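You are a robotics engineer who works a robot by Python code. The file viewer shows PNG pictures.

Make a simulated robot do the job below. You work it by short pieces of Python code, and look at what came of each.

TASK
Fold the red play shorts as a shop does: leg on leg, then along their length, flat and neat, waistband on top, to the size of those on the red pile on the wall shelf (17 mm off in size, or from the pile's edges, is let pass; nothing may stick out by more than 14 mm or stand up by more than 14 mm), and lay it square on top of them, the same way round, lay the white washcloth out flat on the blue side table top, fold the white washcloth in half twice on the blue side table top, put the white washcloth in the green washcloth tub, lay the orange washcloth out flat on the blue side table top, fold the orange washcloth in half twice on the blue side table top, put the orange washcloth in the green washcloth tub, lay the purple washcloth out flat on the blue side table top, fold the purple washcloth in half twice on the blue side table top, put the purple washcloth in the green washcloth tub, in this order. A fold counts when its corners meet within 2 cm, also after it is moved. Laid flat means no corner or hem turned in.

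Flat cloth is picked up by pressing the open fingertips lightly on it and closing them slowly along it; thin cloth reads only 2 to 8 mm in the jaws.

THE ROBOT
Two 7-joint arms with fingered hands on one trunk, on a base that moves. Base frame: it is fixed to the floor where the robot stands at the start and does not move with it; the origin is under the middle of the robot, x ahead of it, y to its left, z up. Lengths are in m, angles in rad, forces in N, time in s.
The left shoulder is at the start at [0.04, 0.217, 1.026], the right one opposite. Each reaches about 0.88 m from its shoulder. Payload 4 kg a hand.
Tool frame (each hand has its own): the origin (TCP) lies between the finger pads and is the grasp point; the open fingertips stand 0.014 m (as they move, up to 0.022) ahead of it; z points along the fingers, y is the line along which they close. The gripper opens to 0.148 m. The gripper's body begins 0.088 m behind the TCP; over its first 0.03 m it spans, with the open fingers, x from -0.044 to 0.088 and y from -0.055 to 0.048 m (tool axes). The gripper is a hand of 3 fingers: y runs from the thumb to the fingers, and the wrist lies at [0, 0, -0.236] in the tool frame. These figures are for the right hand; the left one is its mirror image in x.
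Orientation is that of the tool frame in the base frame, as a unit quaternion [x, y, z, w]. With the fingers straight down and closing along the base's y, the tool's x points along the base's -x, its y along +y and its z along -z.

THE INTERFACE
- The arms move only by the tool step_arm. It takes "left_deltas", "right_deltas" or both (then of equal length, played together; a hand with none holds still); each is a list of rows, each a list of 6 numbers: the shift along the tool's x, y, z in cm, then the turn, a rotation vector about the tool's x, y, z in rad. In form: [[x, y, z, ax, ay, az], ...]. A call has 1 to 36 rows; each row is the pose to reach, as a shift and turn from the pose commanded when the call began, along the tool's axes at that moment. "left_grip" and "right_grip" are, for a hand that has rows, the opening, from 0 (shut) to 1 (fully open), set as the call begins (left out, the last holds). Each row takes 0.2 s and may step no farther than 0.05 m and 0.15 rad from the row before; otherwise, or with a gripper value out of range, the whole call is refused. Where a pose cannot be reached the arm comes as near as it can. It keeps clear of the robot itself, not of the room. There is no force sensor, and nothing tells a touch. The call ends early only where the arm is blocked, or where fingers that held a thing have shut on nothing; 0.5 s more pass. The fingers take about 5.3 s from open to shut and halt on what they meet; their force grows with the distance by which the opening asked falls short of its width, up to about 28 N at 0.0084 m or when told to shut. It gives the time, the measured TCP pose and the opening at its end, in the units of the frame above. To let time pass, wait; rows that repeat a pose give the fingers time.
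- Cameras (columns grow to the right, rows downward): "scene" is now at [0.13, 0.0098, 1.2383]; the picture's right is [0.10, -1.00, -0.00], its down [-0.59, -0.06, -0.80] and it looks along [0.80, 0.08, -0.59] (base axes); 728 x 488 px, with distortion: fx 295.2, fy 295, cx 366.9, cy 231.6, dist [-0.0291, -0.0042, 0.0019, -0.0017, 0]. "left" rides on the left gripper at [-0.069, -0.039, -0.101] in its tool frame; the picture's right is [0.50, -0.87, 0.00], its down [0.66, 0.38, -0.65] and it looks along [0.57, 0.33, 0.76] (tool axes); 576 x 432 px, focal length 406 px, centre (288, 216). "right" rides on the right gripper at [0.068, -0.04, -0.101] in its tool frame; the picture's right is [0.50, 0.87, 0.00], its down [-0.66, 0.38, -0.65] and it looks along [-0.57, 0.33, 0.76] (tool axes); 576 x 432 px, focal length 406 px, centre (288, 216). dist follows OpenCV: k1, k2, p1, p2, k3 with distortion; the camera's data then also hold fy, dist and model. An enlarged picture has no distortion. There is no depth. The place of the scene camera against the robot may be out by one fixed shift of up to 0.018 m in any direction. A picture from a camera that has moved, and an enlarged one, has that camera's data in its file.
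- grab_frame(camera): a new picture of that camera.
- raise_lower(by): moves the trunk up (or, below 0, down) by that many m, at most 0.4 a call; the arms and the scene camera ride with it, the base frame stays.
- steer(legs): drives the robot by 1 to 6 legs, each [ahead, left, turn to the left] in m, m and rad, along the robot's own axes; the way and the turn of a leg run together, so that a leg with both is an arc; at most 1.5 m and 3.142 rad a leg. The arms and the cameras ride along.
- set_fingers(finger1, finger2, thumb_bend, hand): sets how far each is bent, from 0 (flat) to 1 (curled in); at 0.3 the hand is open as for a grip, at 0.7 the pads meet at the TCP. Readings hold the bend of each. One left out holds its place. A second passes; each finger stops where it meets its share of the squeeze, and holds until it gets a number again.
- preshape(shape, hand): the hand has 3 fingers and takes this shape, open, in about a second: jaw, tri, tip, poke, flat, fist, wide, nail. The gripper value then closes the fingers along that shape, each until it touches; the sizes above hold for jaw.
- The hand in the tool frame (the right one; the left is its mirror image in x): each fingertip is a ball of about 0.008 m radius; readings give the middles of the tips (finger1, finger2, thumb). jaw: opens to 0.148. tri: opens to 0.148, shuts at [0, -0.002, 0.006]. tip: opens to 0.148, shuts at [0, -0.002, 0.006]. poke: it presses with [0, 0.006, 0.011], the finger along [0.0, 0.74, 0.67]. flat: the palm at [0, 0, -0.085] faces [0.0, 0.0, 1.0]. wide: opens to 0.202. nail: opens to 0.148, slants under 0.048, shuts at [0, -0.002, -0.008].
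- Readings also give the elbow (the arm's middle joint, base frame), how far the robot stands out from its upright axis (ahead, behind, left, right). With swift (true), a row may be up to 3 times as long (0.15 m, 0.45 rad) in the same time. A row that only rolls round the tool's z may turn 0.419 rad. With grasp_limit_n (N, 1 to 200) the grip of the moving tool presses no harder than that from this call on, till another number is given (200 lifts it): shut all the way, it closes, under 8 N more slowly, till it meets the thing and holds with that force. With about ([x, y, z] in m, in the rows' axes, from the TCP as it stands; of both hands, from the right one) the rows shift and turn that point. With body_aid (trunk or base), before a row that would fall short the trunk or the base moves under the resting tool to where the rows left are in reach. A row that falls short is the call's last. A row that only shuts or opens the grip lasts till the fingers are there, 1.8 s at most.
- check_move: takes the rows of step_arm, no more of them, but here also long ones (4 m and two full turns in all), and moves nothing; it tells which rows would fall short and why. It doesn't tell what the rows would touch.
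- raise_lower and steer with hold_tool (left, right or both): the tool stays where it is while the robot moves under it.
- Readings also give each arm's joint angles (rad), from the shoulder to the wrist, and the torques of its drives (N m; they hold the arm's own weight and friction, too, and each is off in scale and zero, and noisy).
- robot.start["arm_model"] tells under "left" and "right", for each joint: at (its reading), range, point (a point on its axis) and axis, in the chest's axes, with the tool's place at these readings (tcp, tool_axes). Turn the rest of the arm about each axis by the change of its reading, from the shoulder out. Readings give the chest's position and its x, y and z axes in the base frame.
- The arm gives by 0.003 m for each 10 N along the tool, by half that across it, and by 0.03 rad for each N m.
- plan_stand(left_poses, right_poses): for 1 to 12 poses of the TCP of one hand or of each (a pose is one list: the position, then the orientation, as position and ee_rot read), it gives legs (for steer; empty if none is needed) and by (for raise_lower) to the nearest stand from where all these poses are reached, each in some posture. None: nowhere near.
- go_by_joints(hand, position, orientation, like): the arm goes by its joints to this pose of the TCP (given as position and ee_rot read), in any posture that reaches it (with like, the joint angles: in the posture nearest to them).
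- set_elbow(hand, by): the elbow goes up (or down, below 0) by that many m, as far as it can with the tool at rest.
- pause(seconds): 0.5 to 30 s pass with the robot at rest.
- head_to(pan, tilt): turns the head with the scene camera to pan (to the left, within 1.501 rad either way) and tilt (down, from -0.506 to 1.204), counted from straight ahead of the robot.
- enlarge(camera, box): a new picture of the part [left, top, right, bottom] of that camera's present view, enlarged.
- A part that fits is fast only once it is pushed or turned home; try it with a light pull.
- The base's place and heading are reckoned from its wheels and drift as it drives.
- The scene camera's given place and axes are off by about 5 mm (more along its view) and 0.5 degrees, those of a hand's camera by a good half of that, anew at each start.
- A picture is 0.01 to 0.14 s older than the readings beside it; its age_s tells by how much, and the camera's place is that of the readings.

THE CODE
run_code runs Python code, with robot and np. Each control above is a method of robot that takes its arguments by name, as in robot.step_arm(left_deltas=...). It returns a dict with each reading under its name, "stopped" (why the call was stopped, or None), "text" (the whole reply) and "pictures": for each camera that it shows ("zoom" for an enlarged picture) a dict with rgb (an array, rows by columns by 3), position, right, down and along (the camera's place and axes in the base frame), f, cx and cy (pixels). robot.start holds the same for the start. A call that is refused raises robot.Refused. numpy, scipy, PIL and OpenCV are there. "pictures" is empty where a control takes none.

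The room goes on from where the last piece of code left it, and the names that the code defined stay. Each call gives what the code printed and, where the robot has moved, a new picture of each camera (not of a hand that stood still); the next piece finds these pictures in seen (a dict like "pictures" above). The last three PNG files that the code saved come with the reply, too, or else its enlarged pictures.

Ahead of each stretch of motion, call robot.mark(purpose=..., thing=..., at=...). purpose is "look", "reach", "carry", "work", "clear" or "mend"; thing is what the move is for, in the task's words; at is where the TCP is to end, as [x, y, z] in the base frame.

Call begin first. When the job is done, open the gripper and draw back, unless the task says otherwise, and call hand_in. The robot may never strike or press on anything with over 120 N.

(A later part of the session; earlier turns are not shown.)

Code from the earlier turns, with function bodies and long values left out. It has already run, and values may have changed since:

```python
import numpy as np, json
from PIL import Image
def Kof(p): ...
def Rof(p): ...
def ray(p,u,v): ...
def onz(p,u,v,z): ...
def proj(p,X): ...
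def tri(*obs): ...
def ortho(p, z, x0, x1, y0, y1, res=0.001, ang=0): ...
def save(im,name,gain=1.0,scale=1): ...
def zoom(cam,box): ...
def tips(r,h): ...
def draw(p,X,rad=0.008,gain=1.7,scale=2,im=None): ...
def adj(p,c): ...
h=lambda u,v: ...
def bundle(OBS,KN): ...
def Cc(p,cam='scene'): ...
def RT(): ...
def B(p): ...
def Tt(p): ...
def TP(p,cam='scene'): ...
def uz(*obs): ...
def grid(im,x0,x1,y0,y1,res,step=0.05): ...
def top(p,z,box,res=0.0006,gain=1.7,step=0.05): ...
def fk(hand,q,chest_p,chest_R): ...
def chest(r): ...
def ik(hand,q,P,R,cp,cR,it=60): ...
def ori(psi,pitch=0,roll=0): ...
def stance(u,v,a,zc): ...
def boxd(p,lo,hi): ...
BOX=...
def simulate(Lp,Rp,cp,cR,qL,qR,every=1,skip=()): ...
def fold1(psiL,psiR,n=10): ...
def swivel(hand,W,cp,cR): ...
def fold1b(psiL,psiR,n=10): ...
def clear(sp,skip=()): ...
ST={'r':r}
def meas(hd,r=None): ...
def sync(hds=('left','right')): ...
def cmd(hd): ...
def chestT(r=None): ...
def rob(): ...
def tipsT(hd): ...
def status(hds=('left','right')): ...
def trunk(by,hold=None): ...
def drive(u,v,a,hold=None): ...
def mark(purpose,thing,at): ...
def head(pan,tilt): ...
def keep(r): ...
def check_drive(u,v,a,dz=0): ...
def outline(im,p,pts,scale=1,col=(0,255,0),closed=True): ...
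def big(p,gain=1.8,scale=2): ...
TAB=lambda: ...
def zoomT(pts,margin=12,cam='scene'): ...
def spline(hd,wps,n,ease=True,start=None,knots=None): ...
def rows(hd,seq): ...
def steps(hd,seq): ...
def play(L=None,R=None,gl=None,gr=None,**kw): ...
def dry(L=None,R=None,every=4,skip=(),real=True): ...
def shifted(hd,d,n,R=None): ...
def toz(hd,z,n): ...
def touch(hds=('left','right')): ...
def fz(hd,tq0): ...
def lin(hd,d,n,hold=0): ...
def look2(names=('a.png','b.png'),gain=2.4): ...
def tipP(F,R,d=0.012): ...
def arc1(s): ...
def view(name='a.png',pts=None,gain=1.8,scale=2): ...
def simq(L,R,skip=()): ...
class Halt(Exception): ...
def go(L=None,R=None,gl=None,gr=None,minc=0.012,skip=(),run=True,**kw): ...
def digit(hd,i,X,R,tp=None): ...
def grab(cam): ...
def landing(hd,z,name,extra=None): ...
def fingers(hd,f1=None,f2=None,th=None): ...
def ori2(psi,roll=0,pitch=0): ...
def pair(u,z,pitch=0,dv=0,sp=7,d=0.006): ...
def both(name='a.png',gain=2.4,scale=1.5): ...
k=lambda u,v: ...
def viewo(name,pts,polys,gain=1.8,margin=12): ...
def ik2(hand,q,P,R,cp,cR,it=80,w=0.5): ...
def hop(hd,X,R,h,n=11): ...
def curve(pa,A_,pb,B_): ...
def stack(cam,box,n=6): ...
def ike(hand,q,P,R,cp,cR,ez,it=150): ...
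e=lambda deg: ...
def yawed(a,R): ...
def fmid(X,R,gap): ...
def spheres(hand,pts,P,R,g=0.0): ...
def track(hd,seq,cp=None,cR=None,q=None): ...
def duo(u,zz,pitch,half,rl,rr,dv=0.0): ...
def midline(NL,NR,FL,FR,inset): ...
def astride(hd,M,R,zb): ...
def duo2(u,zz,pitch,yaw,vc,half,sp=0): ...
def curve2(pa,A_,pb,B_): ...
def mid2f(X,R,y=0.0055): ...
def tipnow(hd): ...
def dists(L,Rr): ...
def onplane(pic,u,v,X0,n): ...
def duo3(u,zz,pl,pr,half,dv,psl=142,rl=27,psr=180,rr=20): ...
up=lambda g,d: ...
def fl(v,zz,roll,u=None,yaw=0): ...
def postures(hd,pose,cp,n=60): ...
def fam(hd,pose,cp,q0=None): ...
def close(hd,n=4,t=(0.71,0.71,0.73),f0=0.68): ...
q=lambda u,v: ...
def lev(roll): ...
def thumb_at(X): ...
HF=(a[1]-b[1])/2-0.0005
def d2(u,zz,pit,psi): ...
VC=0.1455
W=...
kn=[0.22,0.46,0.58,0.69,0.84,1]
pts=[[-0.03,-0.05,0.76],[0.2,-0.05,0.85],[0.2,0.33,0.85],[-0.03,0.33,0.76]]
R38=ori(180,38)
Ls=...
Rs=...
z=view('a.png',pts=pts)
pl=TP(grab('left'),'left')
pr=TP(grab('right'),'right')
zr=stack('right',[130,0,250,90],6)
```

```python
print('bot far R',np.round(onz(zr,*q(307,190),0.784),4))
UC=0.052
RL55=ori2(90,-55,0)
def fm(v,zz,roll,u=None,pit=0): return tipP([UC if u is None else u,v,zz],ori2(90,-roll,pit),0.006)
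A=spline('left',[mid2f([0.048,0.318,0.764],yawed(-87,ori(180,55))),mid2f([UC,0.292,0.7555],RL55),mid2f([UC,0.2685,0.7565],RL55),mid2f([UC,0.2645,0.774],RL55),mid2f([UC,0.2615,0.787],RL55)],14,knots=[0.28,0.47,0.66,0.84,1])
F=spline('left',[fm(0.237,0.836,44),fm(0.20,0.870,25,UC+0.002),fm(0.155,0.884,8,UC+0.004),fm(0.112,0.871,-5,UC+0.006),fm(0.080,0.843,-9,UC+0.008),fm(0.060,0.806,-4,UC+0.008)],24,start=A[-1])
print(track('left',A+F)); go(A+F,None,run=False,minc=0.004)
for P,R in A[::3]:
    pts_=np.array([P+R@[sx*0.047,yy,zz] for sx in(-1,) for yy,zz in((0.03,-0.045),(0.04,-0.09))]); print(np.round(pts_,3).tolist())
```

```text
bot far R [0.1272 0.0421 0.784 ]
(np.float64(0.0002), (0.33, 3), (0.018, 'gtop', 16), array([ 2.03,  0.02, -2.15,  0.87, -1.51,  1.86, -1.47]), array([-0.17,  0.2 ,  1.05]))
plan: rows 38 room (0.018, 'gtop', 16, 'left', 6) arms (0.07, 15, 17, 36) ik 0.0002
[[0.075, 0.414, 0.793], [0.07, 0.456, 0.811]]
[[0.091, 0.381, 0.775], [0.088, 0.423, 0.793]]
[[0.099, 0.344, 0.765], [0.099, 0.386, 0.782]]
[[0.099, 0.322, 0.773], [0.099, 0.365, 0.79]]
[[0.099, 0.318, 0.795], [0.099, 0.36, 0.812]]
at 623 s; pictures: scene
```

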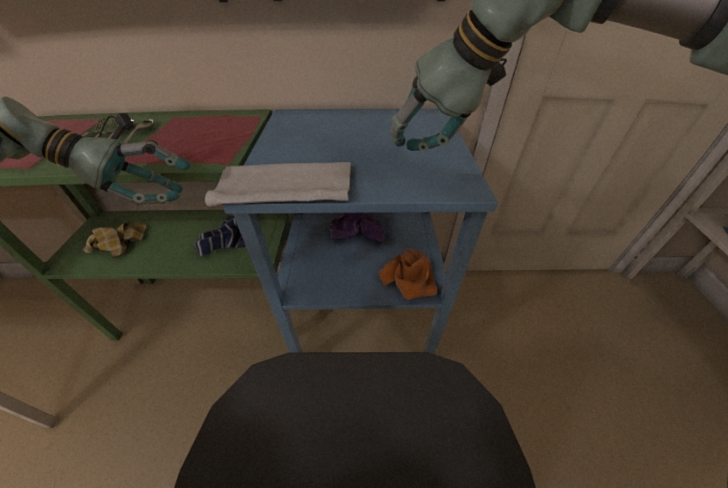

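```python
UC=0.050
mark('reach','white washcloth',[UC,0.262,0.79])
A=spline('left',[mid2f([0.046,0.318,0.764],yawed(-87,ori(180,55))),mid2f([UC,0.293,0.7555],RL55),mid2f([UC,0.2685,0.7565],RL55),mid2f([UC,0.2645,0.774],RL55),mid2f([UC,0.2615,0.787],RL55)],14,knots=[0.28,0.47,0.66,0.84,1])
go(A,None,minc=0.004); touch(['left']); both('b.png',gain=2.0); z=view('a.png',pts=pts)
```

```text
plan: rows 14 room (0.02, 'gtop', 16, 'left', 6) arms (0.326, 17, 17, 13) ik 0.0002
  left zc 0.7949 err [ 0.6  0.1 -0.3] rot [-0.     0.003 -0.001] tips z [0.7878 0.7861 0.8396] gap 0.0495 tq [17.41, -2.53, 5.66, -1.91, 0.58]
at 626 s; pictures: scene, left, b.png, a.png
```

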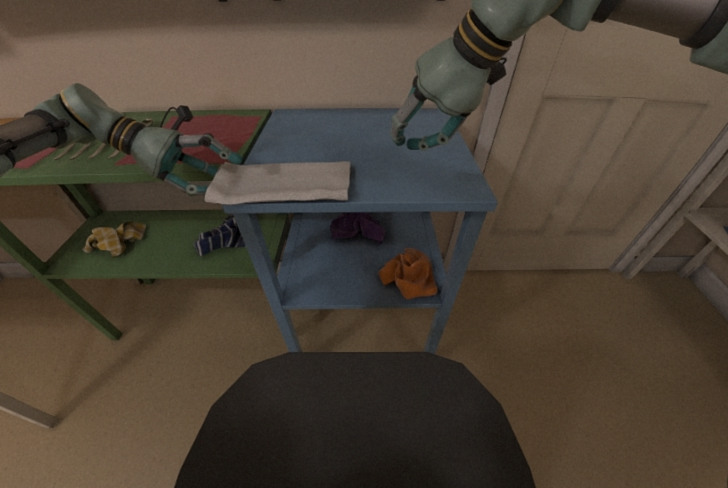

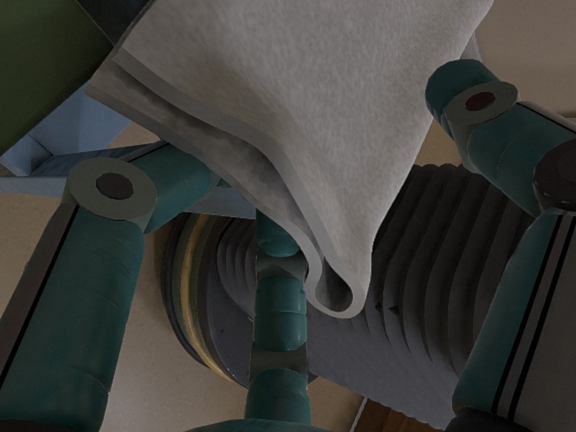

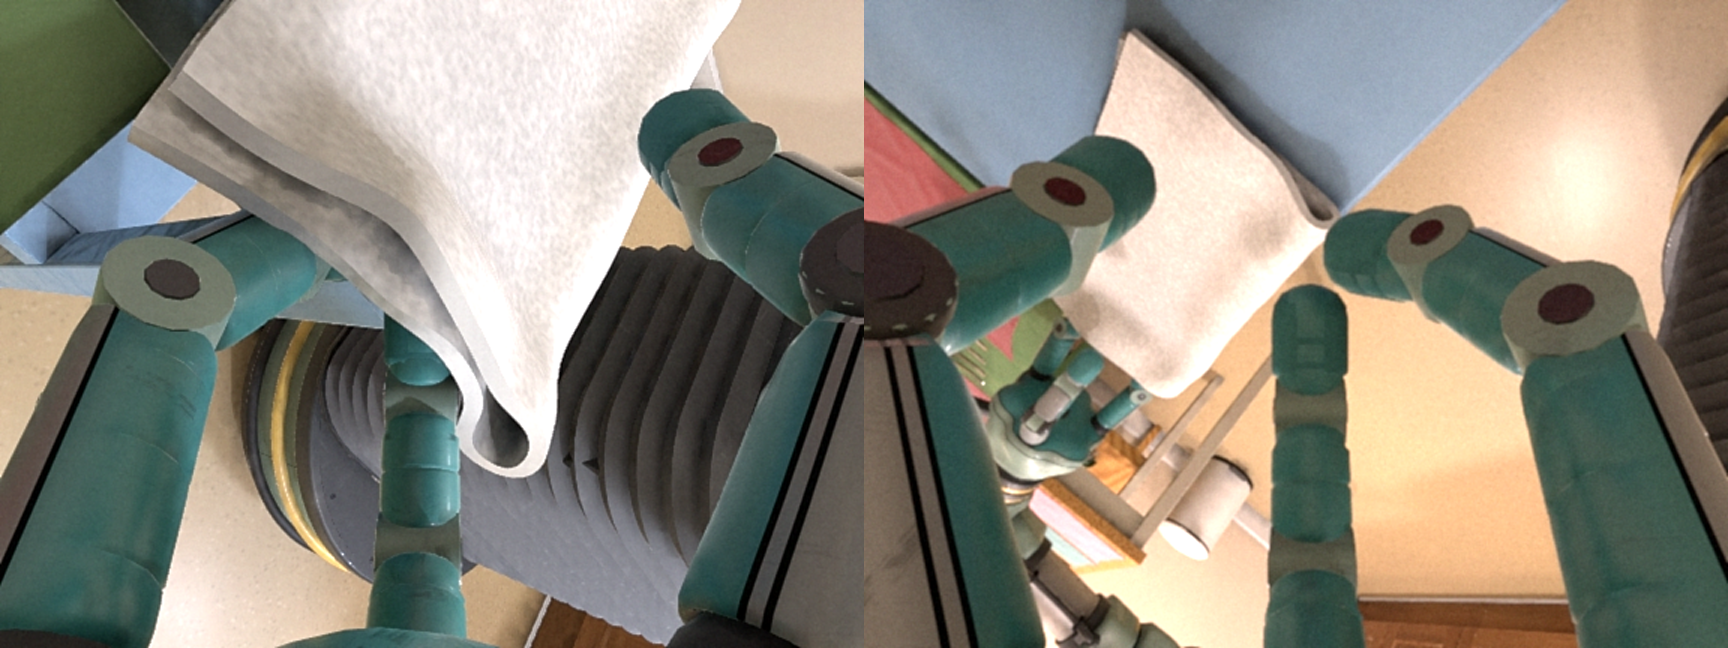

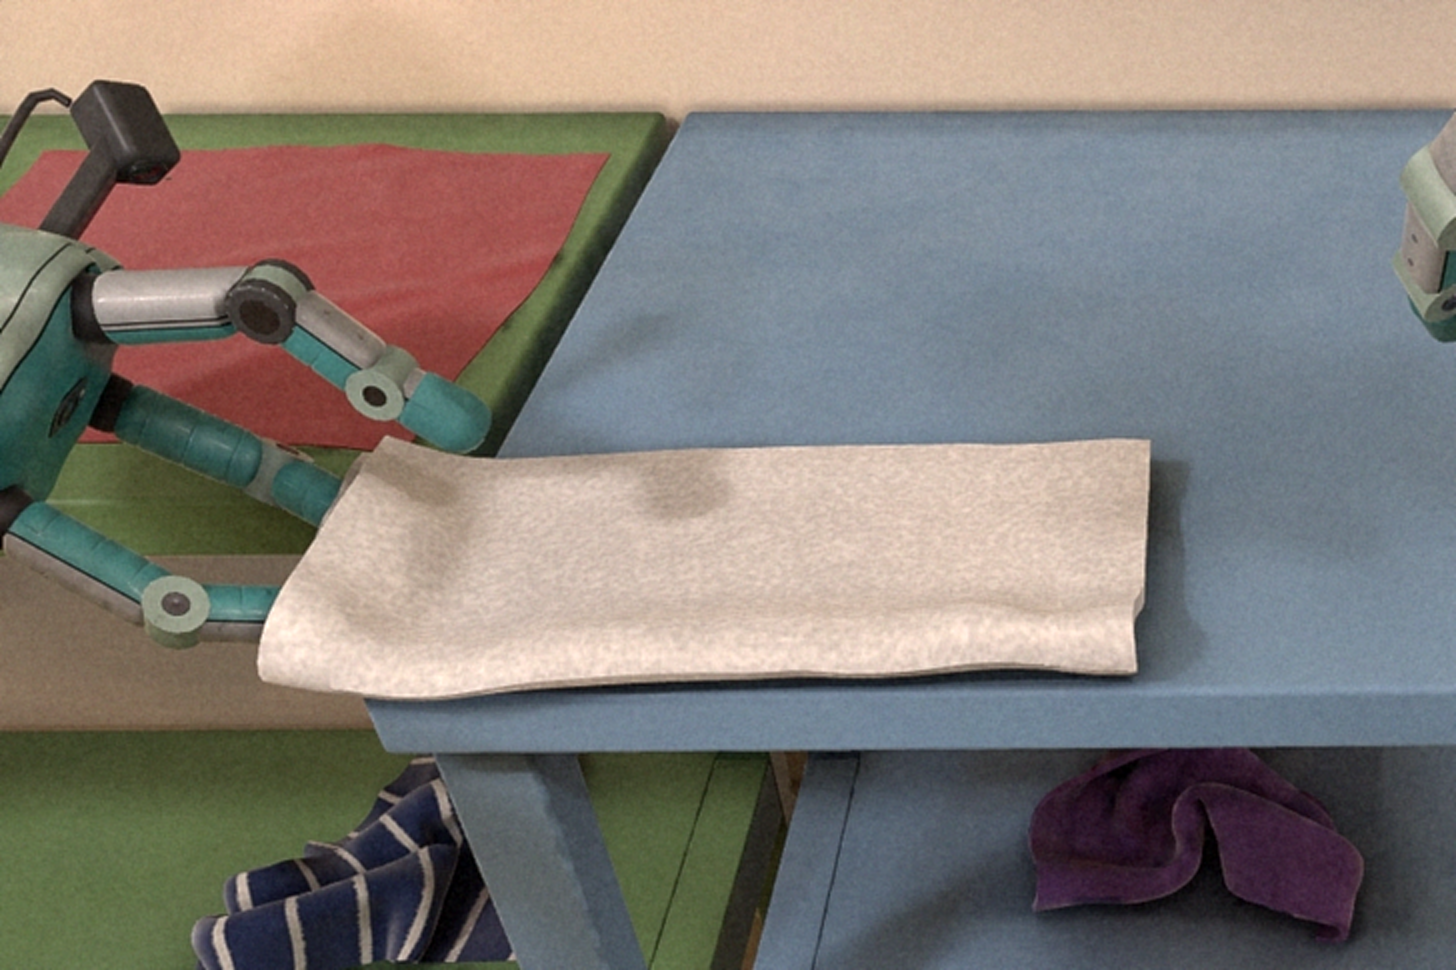

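```python
fingers('left',0.70,0.70,0.73); print(ST['r']['left_bend'],ST['r']['left_finger_gap'])
if ST['r']['left_finger_gap']>0.008: fingers('left',0.70,0.70,0.73); print(ST['r']['left_bend'],ST['r']['left_finger_gap'])
assert 0.003<ST['r']['left_finger_gap']<0.008
both('c.png',gain=2.0)
mark('work','white washcloth',[UC+0.009,0.06,0.806])
F=spline('left',[fm(0.237,0.836,44),fm(0.20,0.870,25,UC+0.002),fm(0.155,0.884,8,UC+0.005),fm(0.112,0.871,-5,UC+0.007),fm(0.080,0.843,-9,UC+0.009)],22)
Rs=spline('right',[mid2f([0.01,-0.10,0.90],ori2(180,26,22))],22)
go(F,Rs); touch(['left']); both('b.png',gain=2.0); z=view('a.png',pts=pts)
```

```text
[0.69, 0.69, 0.69] 0.004
plan: rows 22 room (0.036, 'gtop', 17, 'left', 0) arms (0.107, 15, 17, 21) ik 0.0001
  left zc 0.8489 err [-0.2  0.9 -1.1] rot [-0.002  0.001 -0.004] tips z [0.8427 0.8421 0.8402] gap 0.0044 tq [20.76, 1.87, 3.82, -3.85, -0.08]
at 634 s; pictures: scene, right, left, c.png, b.png, a.png
```

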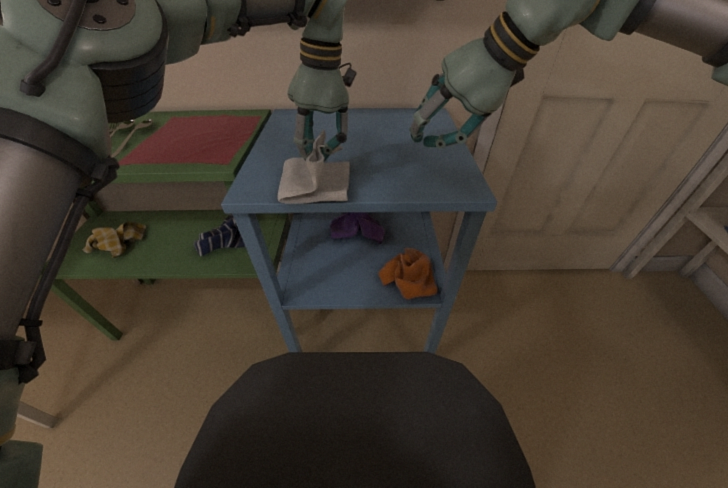

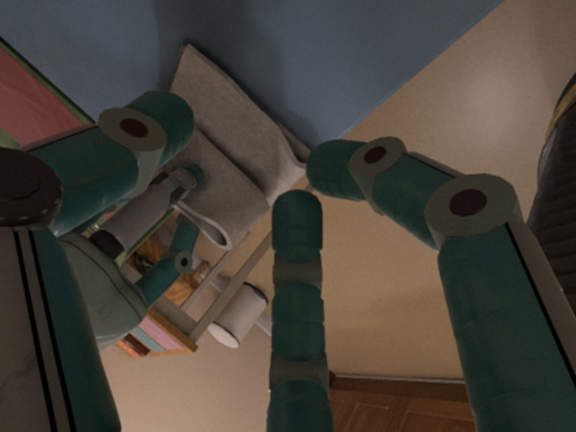

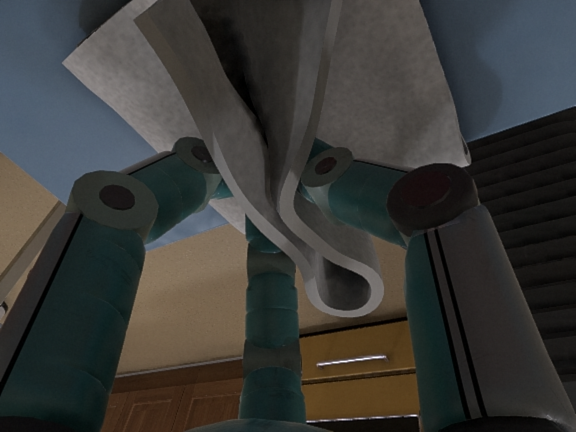

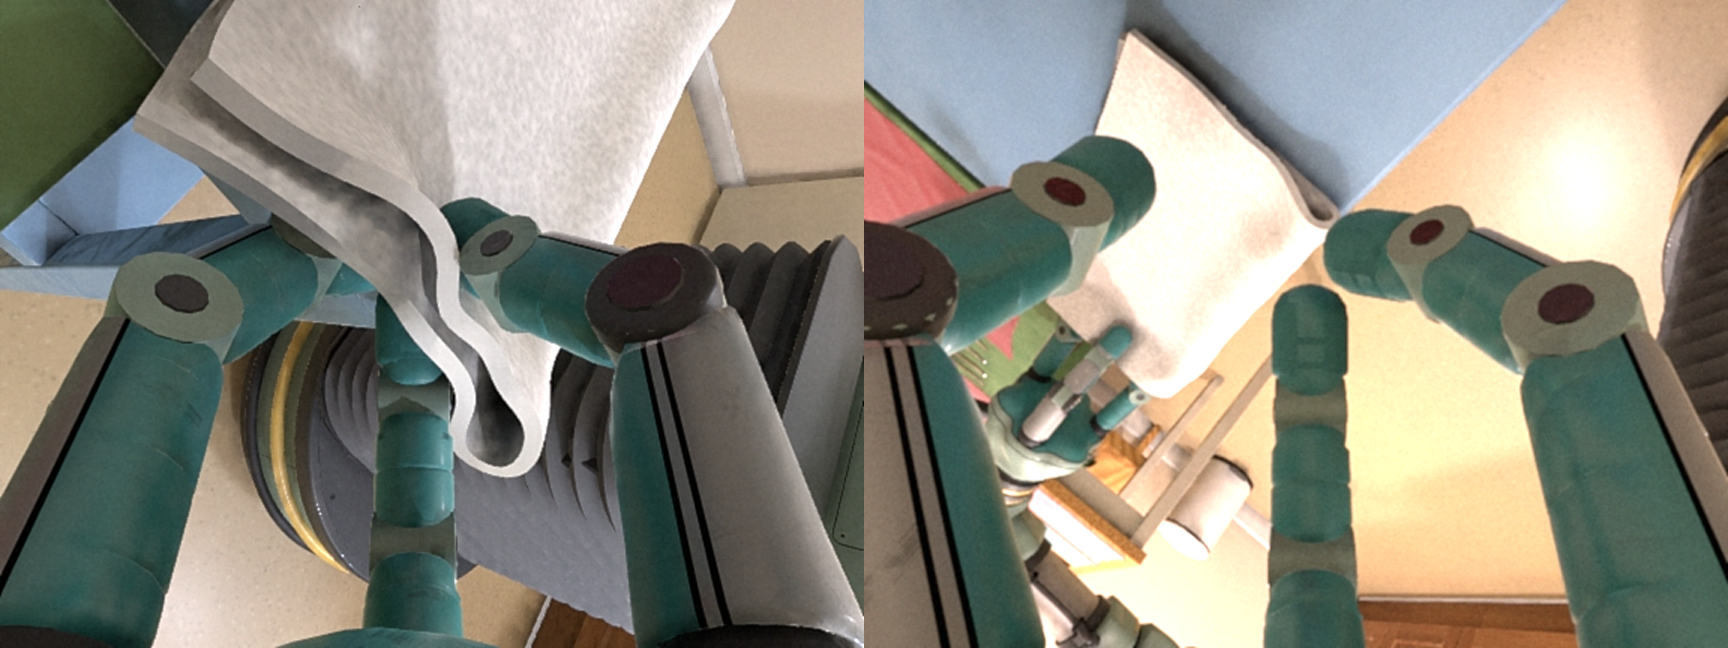

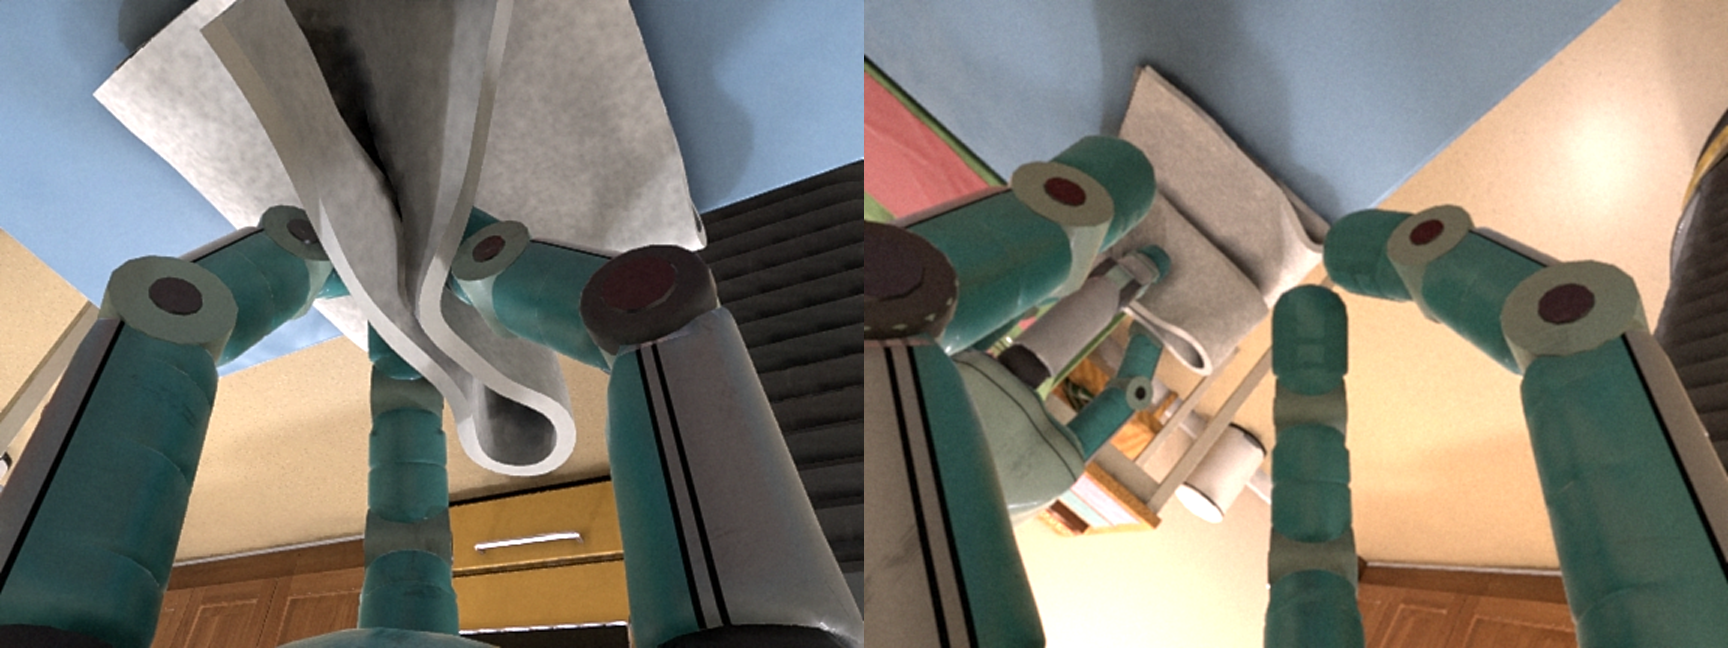

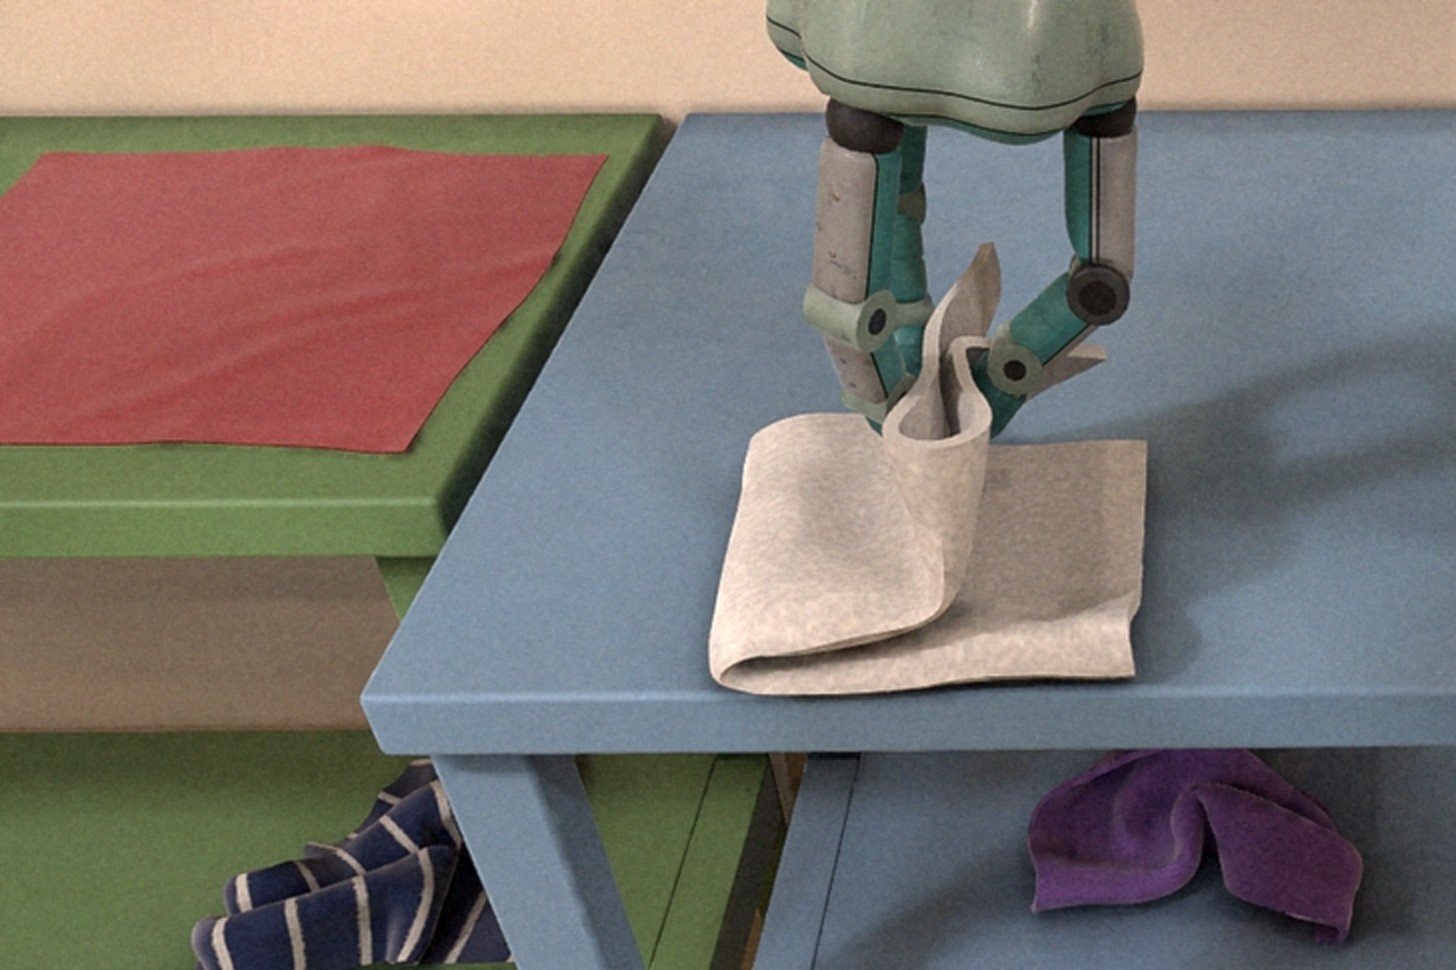

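```python
pl=TP(grab('left'),'left'); pr=TP(grab('right'),'right')
print('nose far',tri((z,*h(752,437)),(pl,*k(95,95))))
print('nose near',[np.round(onz(z,*h(710,655),zz),4) for zz in(0.79,0.795)])
print('top far R',tri((z,*h(1146,441)),(pr,*k(1141-864,68))))
print('outer far L',tri((z,*h(990,243)),(pl,*k(203,32))))
print('tube end R',tri((z,*h(1134,675)),(pl,*k(704,246))))
print('tube end L',tri((z,*h(935,448)),(pl,*k(520,474))))
print(tipsT('left'))
```

```text
nose far (array([0.1188, 0.1568, 0.796 ]), [0.0003, 0.0003])
nose near [array([0.0038, 0.1483, 0.79  ]), array([-0.0029,  0.1459,  0.795 ])]
top far R (array([0.1196, 0.0233, 0.7935]), [0.0007, 0.0007])
outer far L (array([0.1204, 0.0708, 0.8641]), [0.002, 0.002])
tube end R (array([-0.0043,  0.0245,  0.7876]), [0.0017, 0.0017])
tube end L (array([0.0044, 0.0767, 0.8602]), [0.0037, 0.0037])
[[0.0662 0.0891 0.8427]
 [0.051  0.0896 0.8421]
 [0.0582 0.0726 0.8402]]
at 634 s; pictures: none, as the robot has not moved
```

```python
F=spline('left',[fm(0.066,0.822,-6,UC+0.009),fm(0.0605,0.8052,-2,UC+0.009)],7)
go(F,None); touch(['left']); print(tipsT('left'))
z=view('c.png',pts=pts)
mark('clear','white washcloth',[0.05,0.075,0.89])
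fingers('left',None,None,0.55); fingers('left',None,None,0.42)
both('b.png',gain=2.0); z=view('a.png',pts=pts)
```

```text
plan: rows 7 room (0.091, 'top', 15, 'left', 6) arms (0.097, 15, 17, 3) ik 0.0001
  left zc 0.8112 err [-0.5  1.3 -0.8] rot [ 0.001  0.004 -0.003] tips z [0.8042 0.8036 0.8043] gap 0.0044 tq [20.3, 1.15, 4.54, -3.21, 0.18]
[[0.0659 0.07   0.8042]
 [0.0507 0.0704 0.8036]
 [0.0586 0.0523 0.8043]]
at 638 s; pictures: scene, left, c.png, b.png, a.png
```

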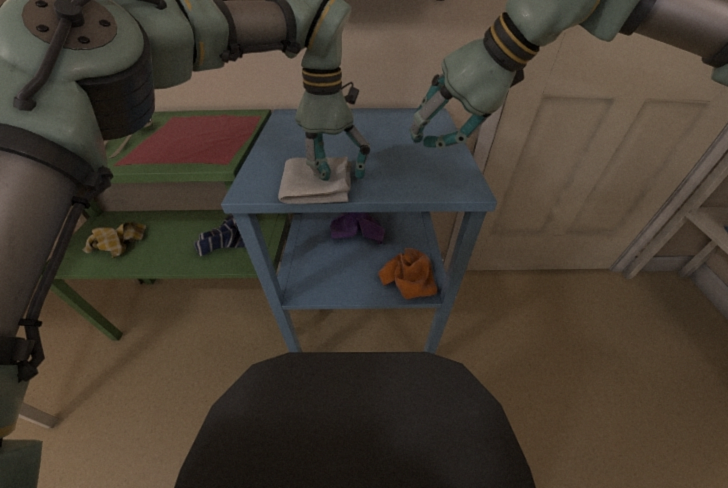

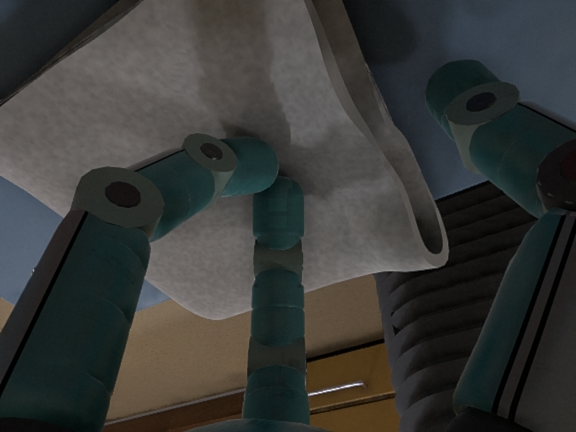

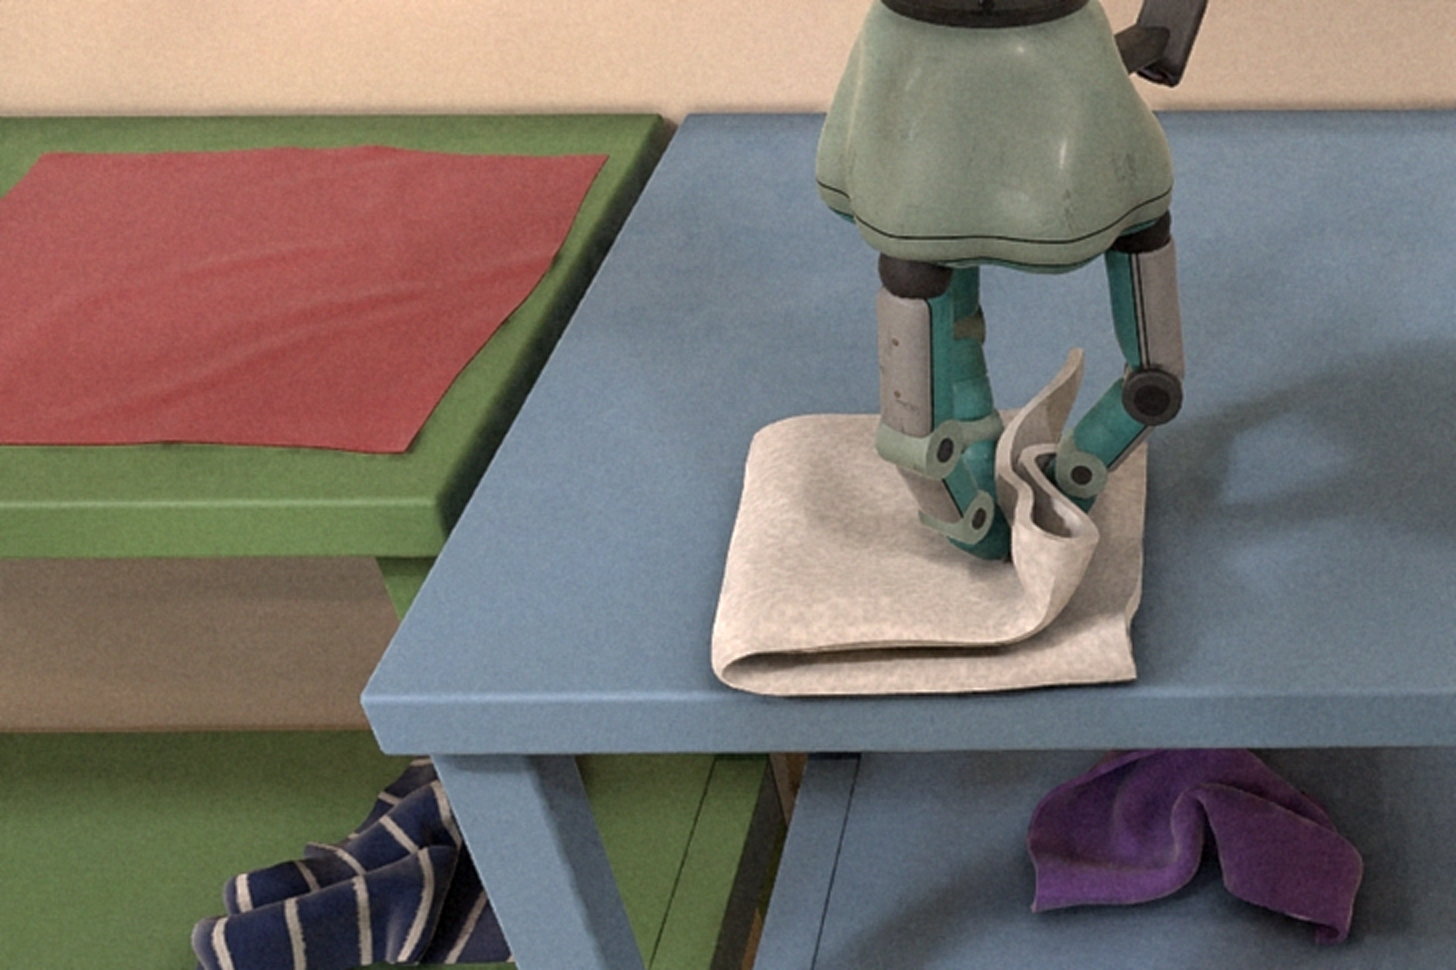

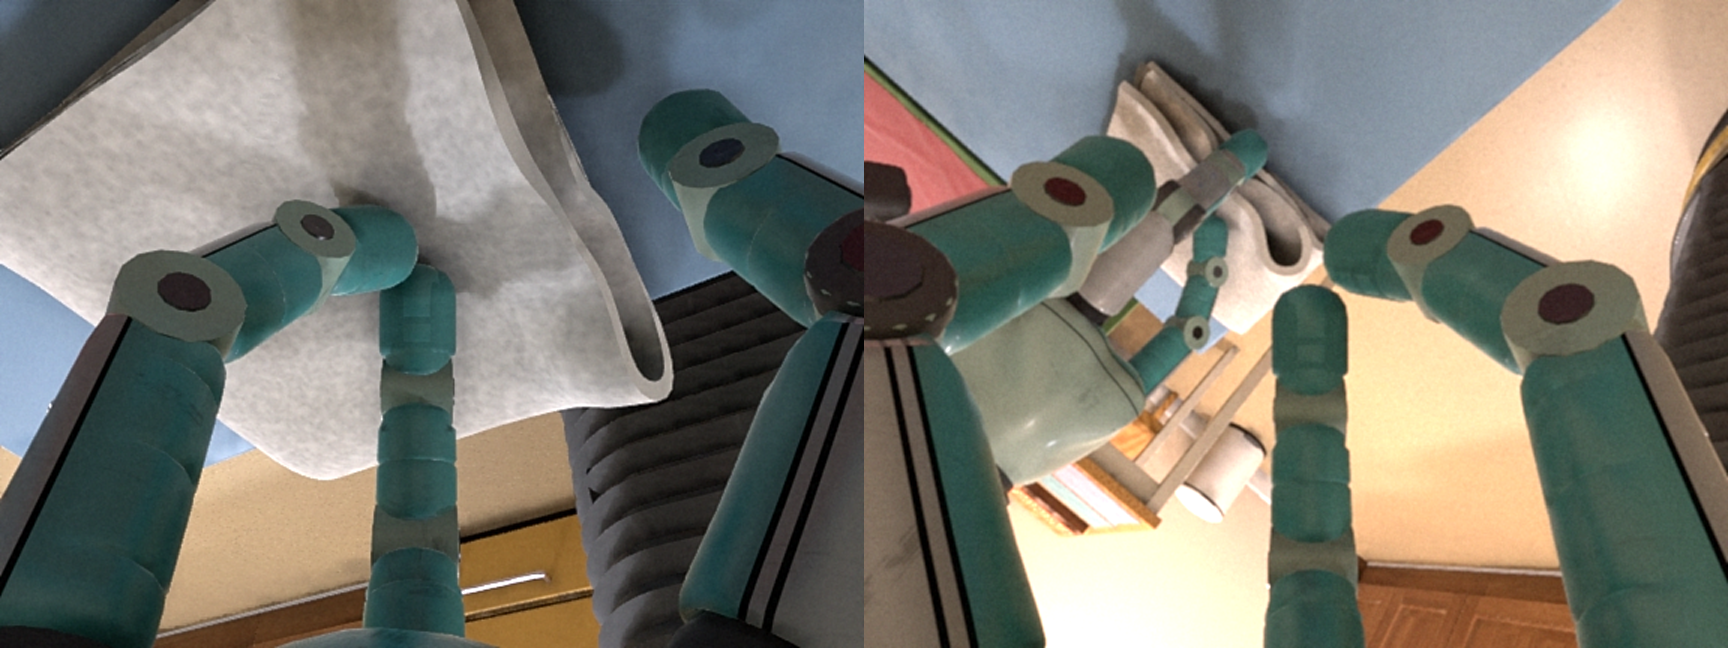

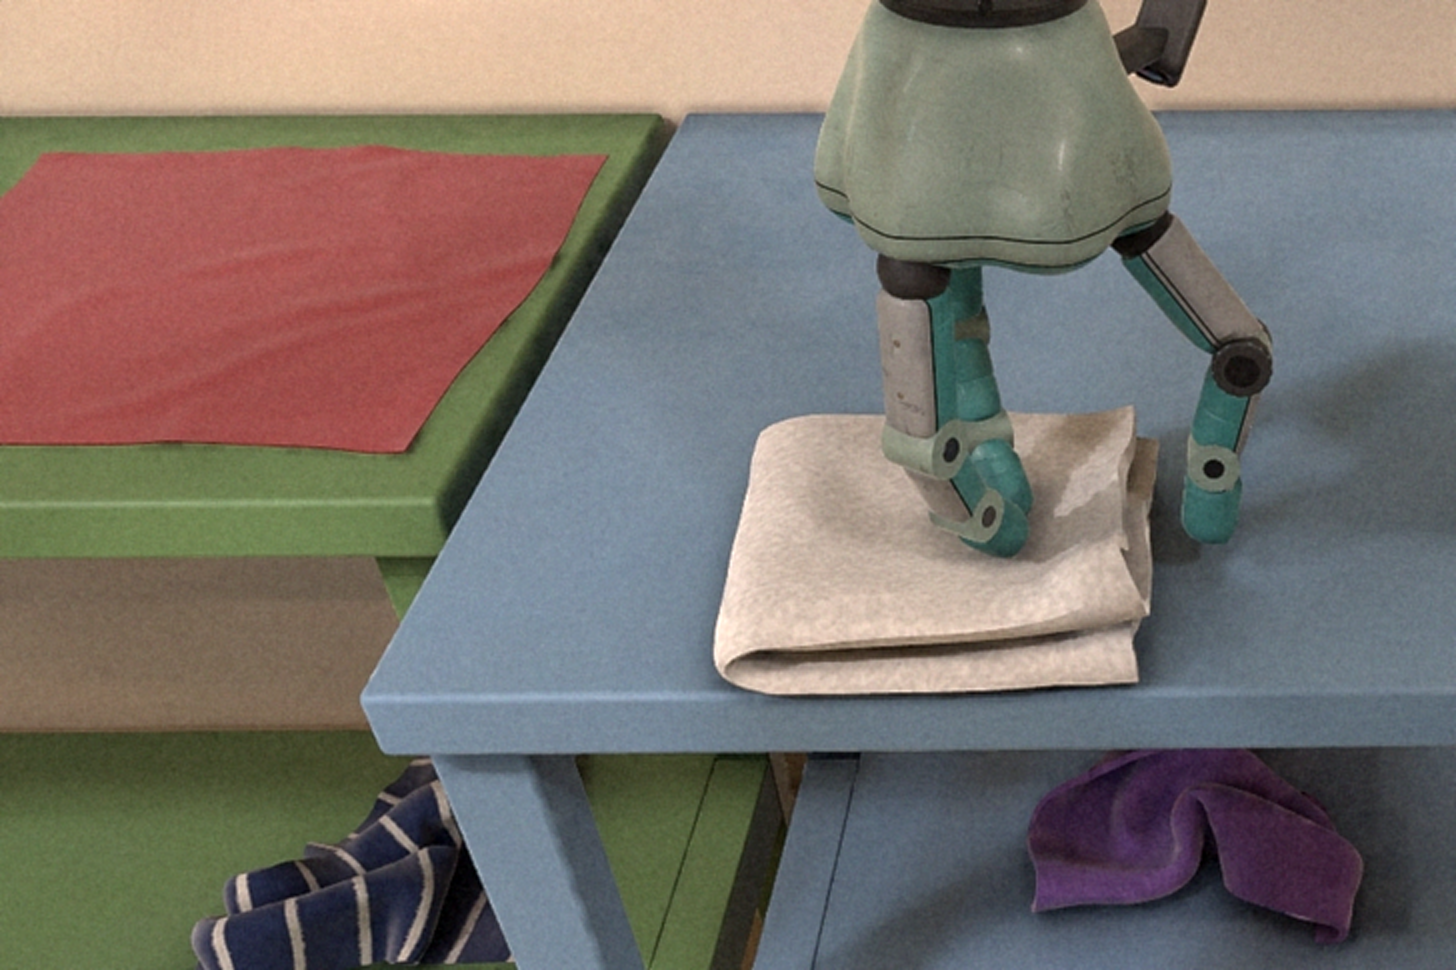

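```python
P0,R0=cmd('left')
Ls=spline('left',[(P0+[0,0,0.03],R0),tipP([0.045,0.11,0.885],ori2(130,-8,8),0.006),tipP([0.03,0.16,0.90],ori2(178,-18,16),0.006)],16,knots=[0.22,0.62,1])
go(Ls,None); robot.pause(seconds=1.0); status(); z=view('a.png',pts=[[-0.02,0.0,0.77],[0.15,0.0,0.82],[0.15,0.18,0.82],[-0.02,0.18,0.77]])
both('b.png',gain=2.0)
zr=stack('right',[140,20,240,95],6); Image.fromarray(big(zr,2.2,1.6)).save('c.png')
```

```text
Traceback (most recent call last):
  File "code264", line 3, in <module>
    go(Ls,None); robot.pause(seconds=1.0); status(); z=view('a.png',pts=[[-0.02,0.0,0.77],[0.15,0.0,0.82],[0.15,0.18,0.82],[-0.02,0.18,0.77]])
    ~~^^^^^^^^^
  File "code35", line 19, in go
    if st[0]>0.0499 or st[1]>0.1499: raise Halt('step too long %s %s'%(hd,st))
                                     ^^^^^^^^^^^^^^^^^^^^^^^^^^^^^^^^^^^^^^^^^
Halt: step too long left (np.float64(0.0154), 0.157)
at 638 s; pictures: none, as the robot has not moved
```

```python
def path(Lw=None,Rw=None,n=12,kl=None,kr=None,lim=(0.045,0.14)):
    while True:
        L=spline('left',Lw,n,knots=kl) if Lw else None; R=spline('right',Rw,n,knots=kr) if Rw else None
        if all(steps(hd,s)[0]<lim[0] and steps(hd,s)[1]<lim[1] for hd,s in(('left',L),('right',R)) if s): return L,R
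        n+=1
go(*path([(P0+[0,0,0.03],R0),tipP([0.045,0.11,0.885],ori2(130,-8,8),0.006),tipP([0.03,0.16,0.90],ori2(178,-18,16),0.006)],None,16,kl=[0.2,0.6,1]))
status(); z=view('a.png',pts=[[-0.02,0.0,0.77],[0.15,0.0,0.82],[0.15,0.18,0.82],[-0.02,0.18,0.77]])
both('b.png',gain=2.0)
zr=stack('right',[140,20,240,95],6); Image.fromarray(big(zr,2.2,1.6)).save('c.png')
```

```text
plan: rows 17 room (0.094, 'top', 15, 'left', 0) arms (0.099, 15, 17, 0) ik 0.0001
left tcp [0.0279 0.1634 0.9045] err mm [-0.5  1.5 -1. ] rot 0.005 gap 0.0491 bend [0.7, 0.7, 0.44] 
   q [2.25, 0.632, -1.967, 1.501, -1.435, 1.457, 0.279] elb [-0.253  0.413  1.087] (0.161, 'gtop', 17)
right tcp [ 0.0123 -0.1019  0.9064] err mm [-0.8  0.8 -0.7] rot 0.003 gap 0.037 bend [0.68, 0.68, 0.5] 
   q [2.091, 0.677, -1.693, 1.672, -1.585, 1.354, 0.538] elb [-0.243 -0.419  1.048] (0.169, 'top', 15)
arms 0.227 t 641.9 chest z 0.8996 robot [-0.543   0.0071 -0.007 ] stopped None
at 642 s; pictures: scene, left, a.png, b.png, c.png
```

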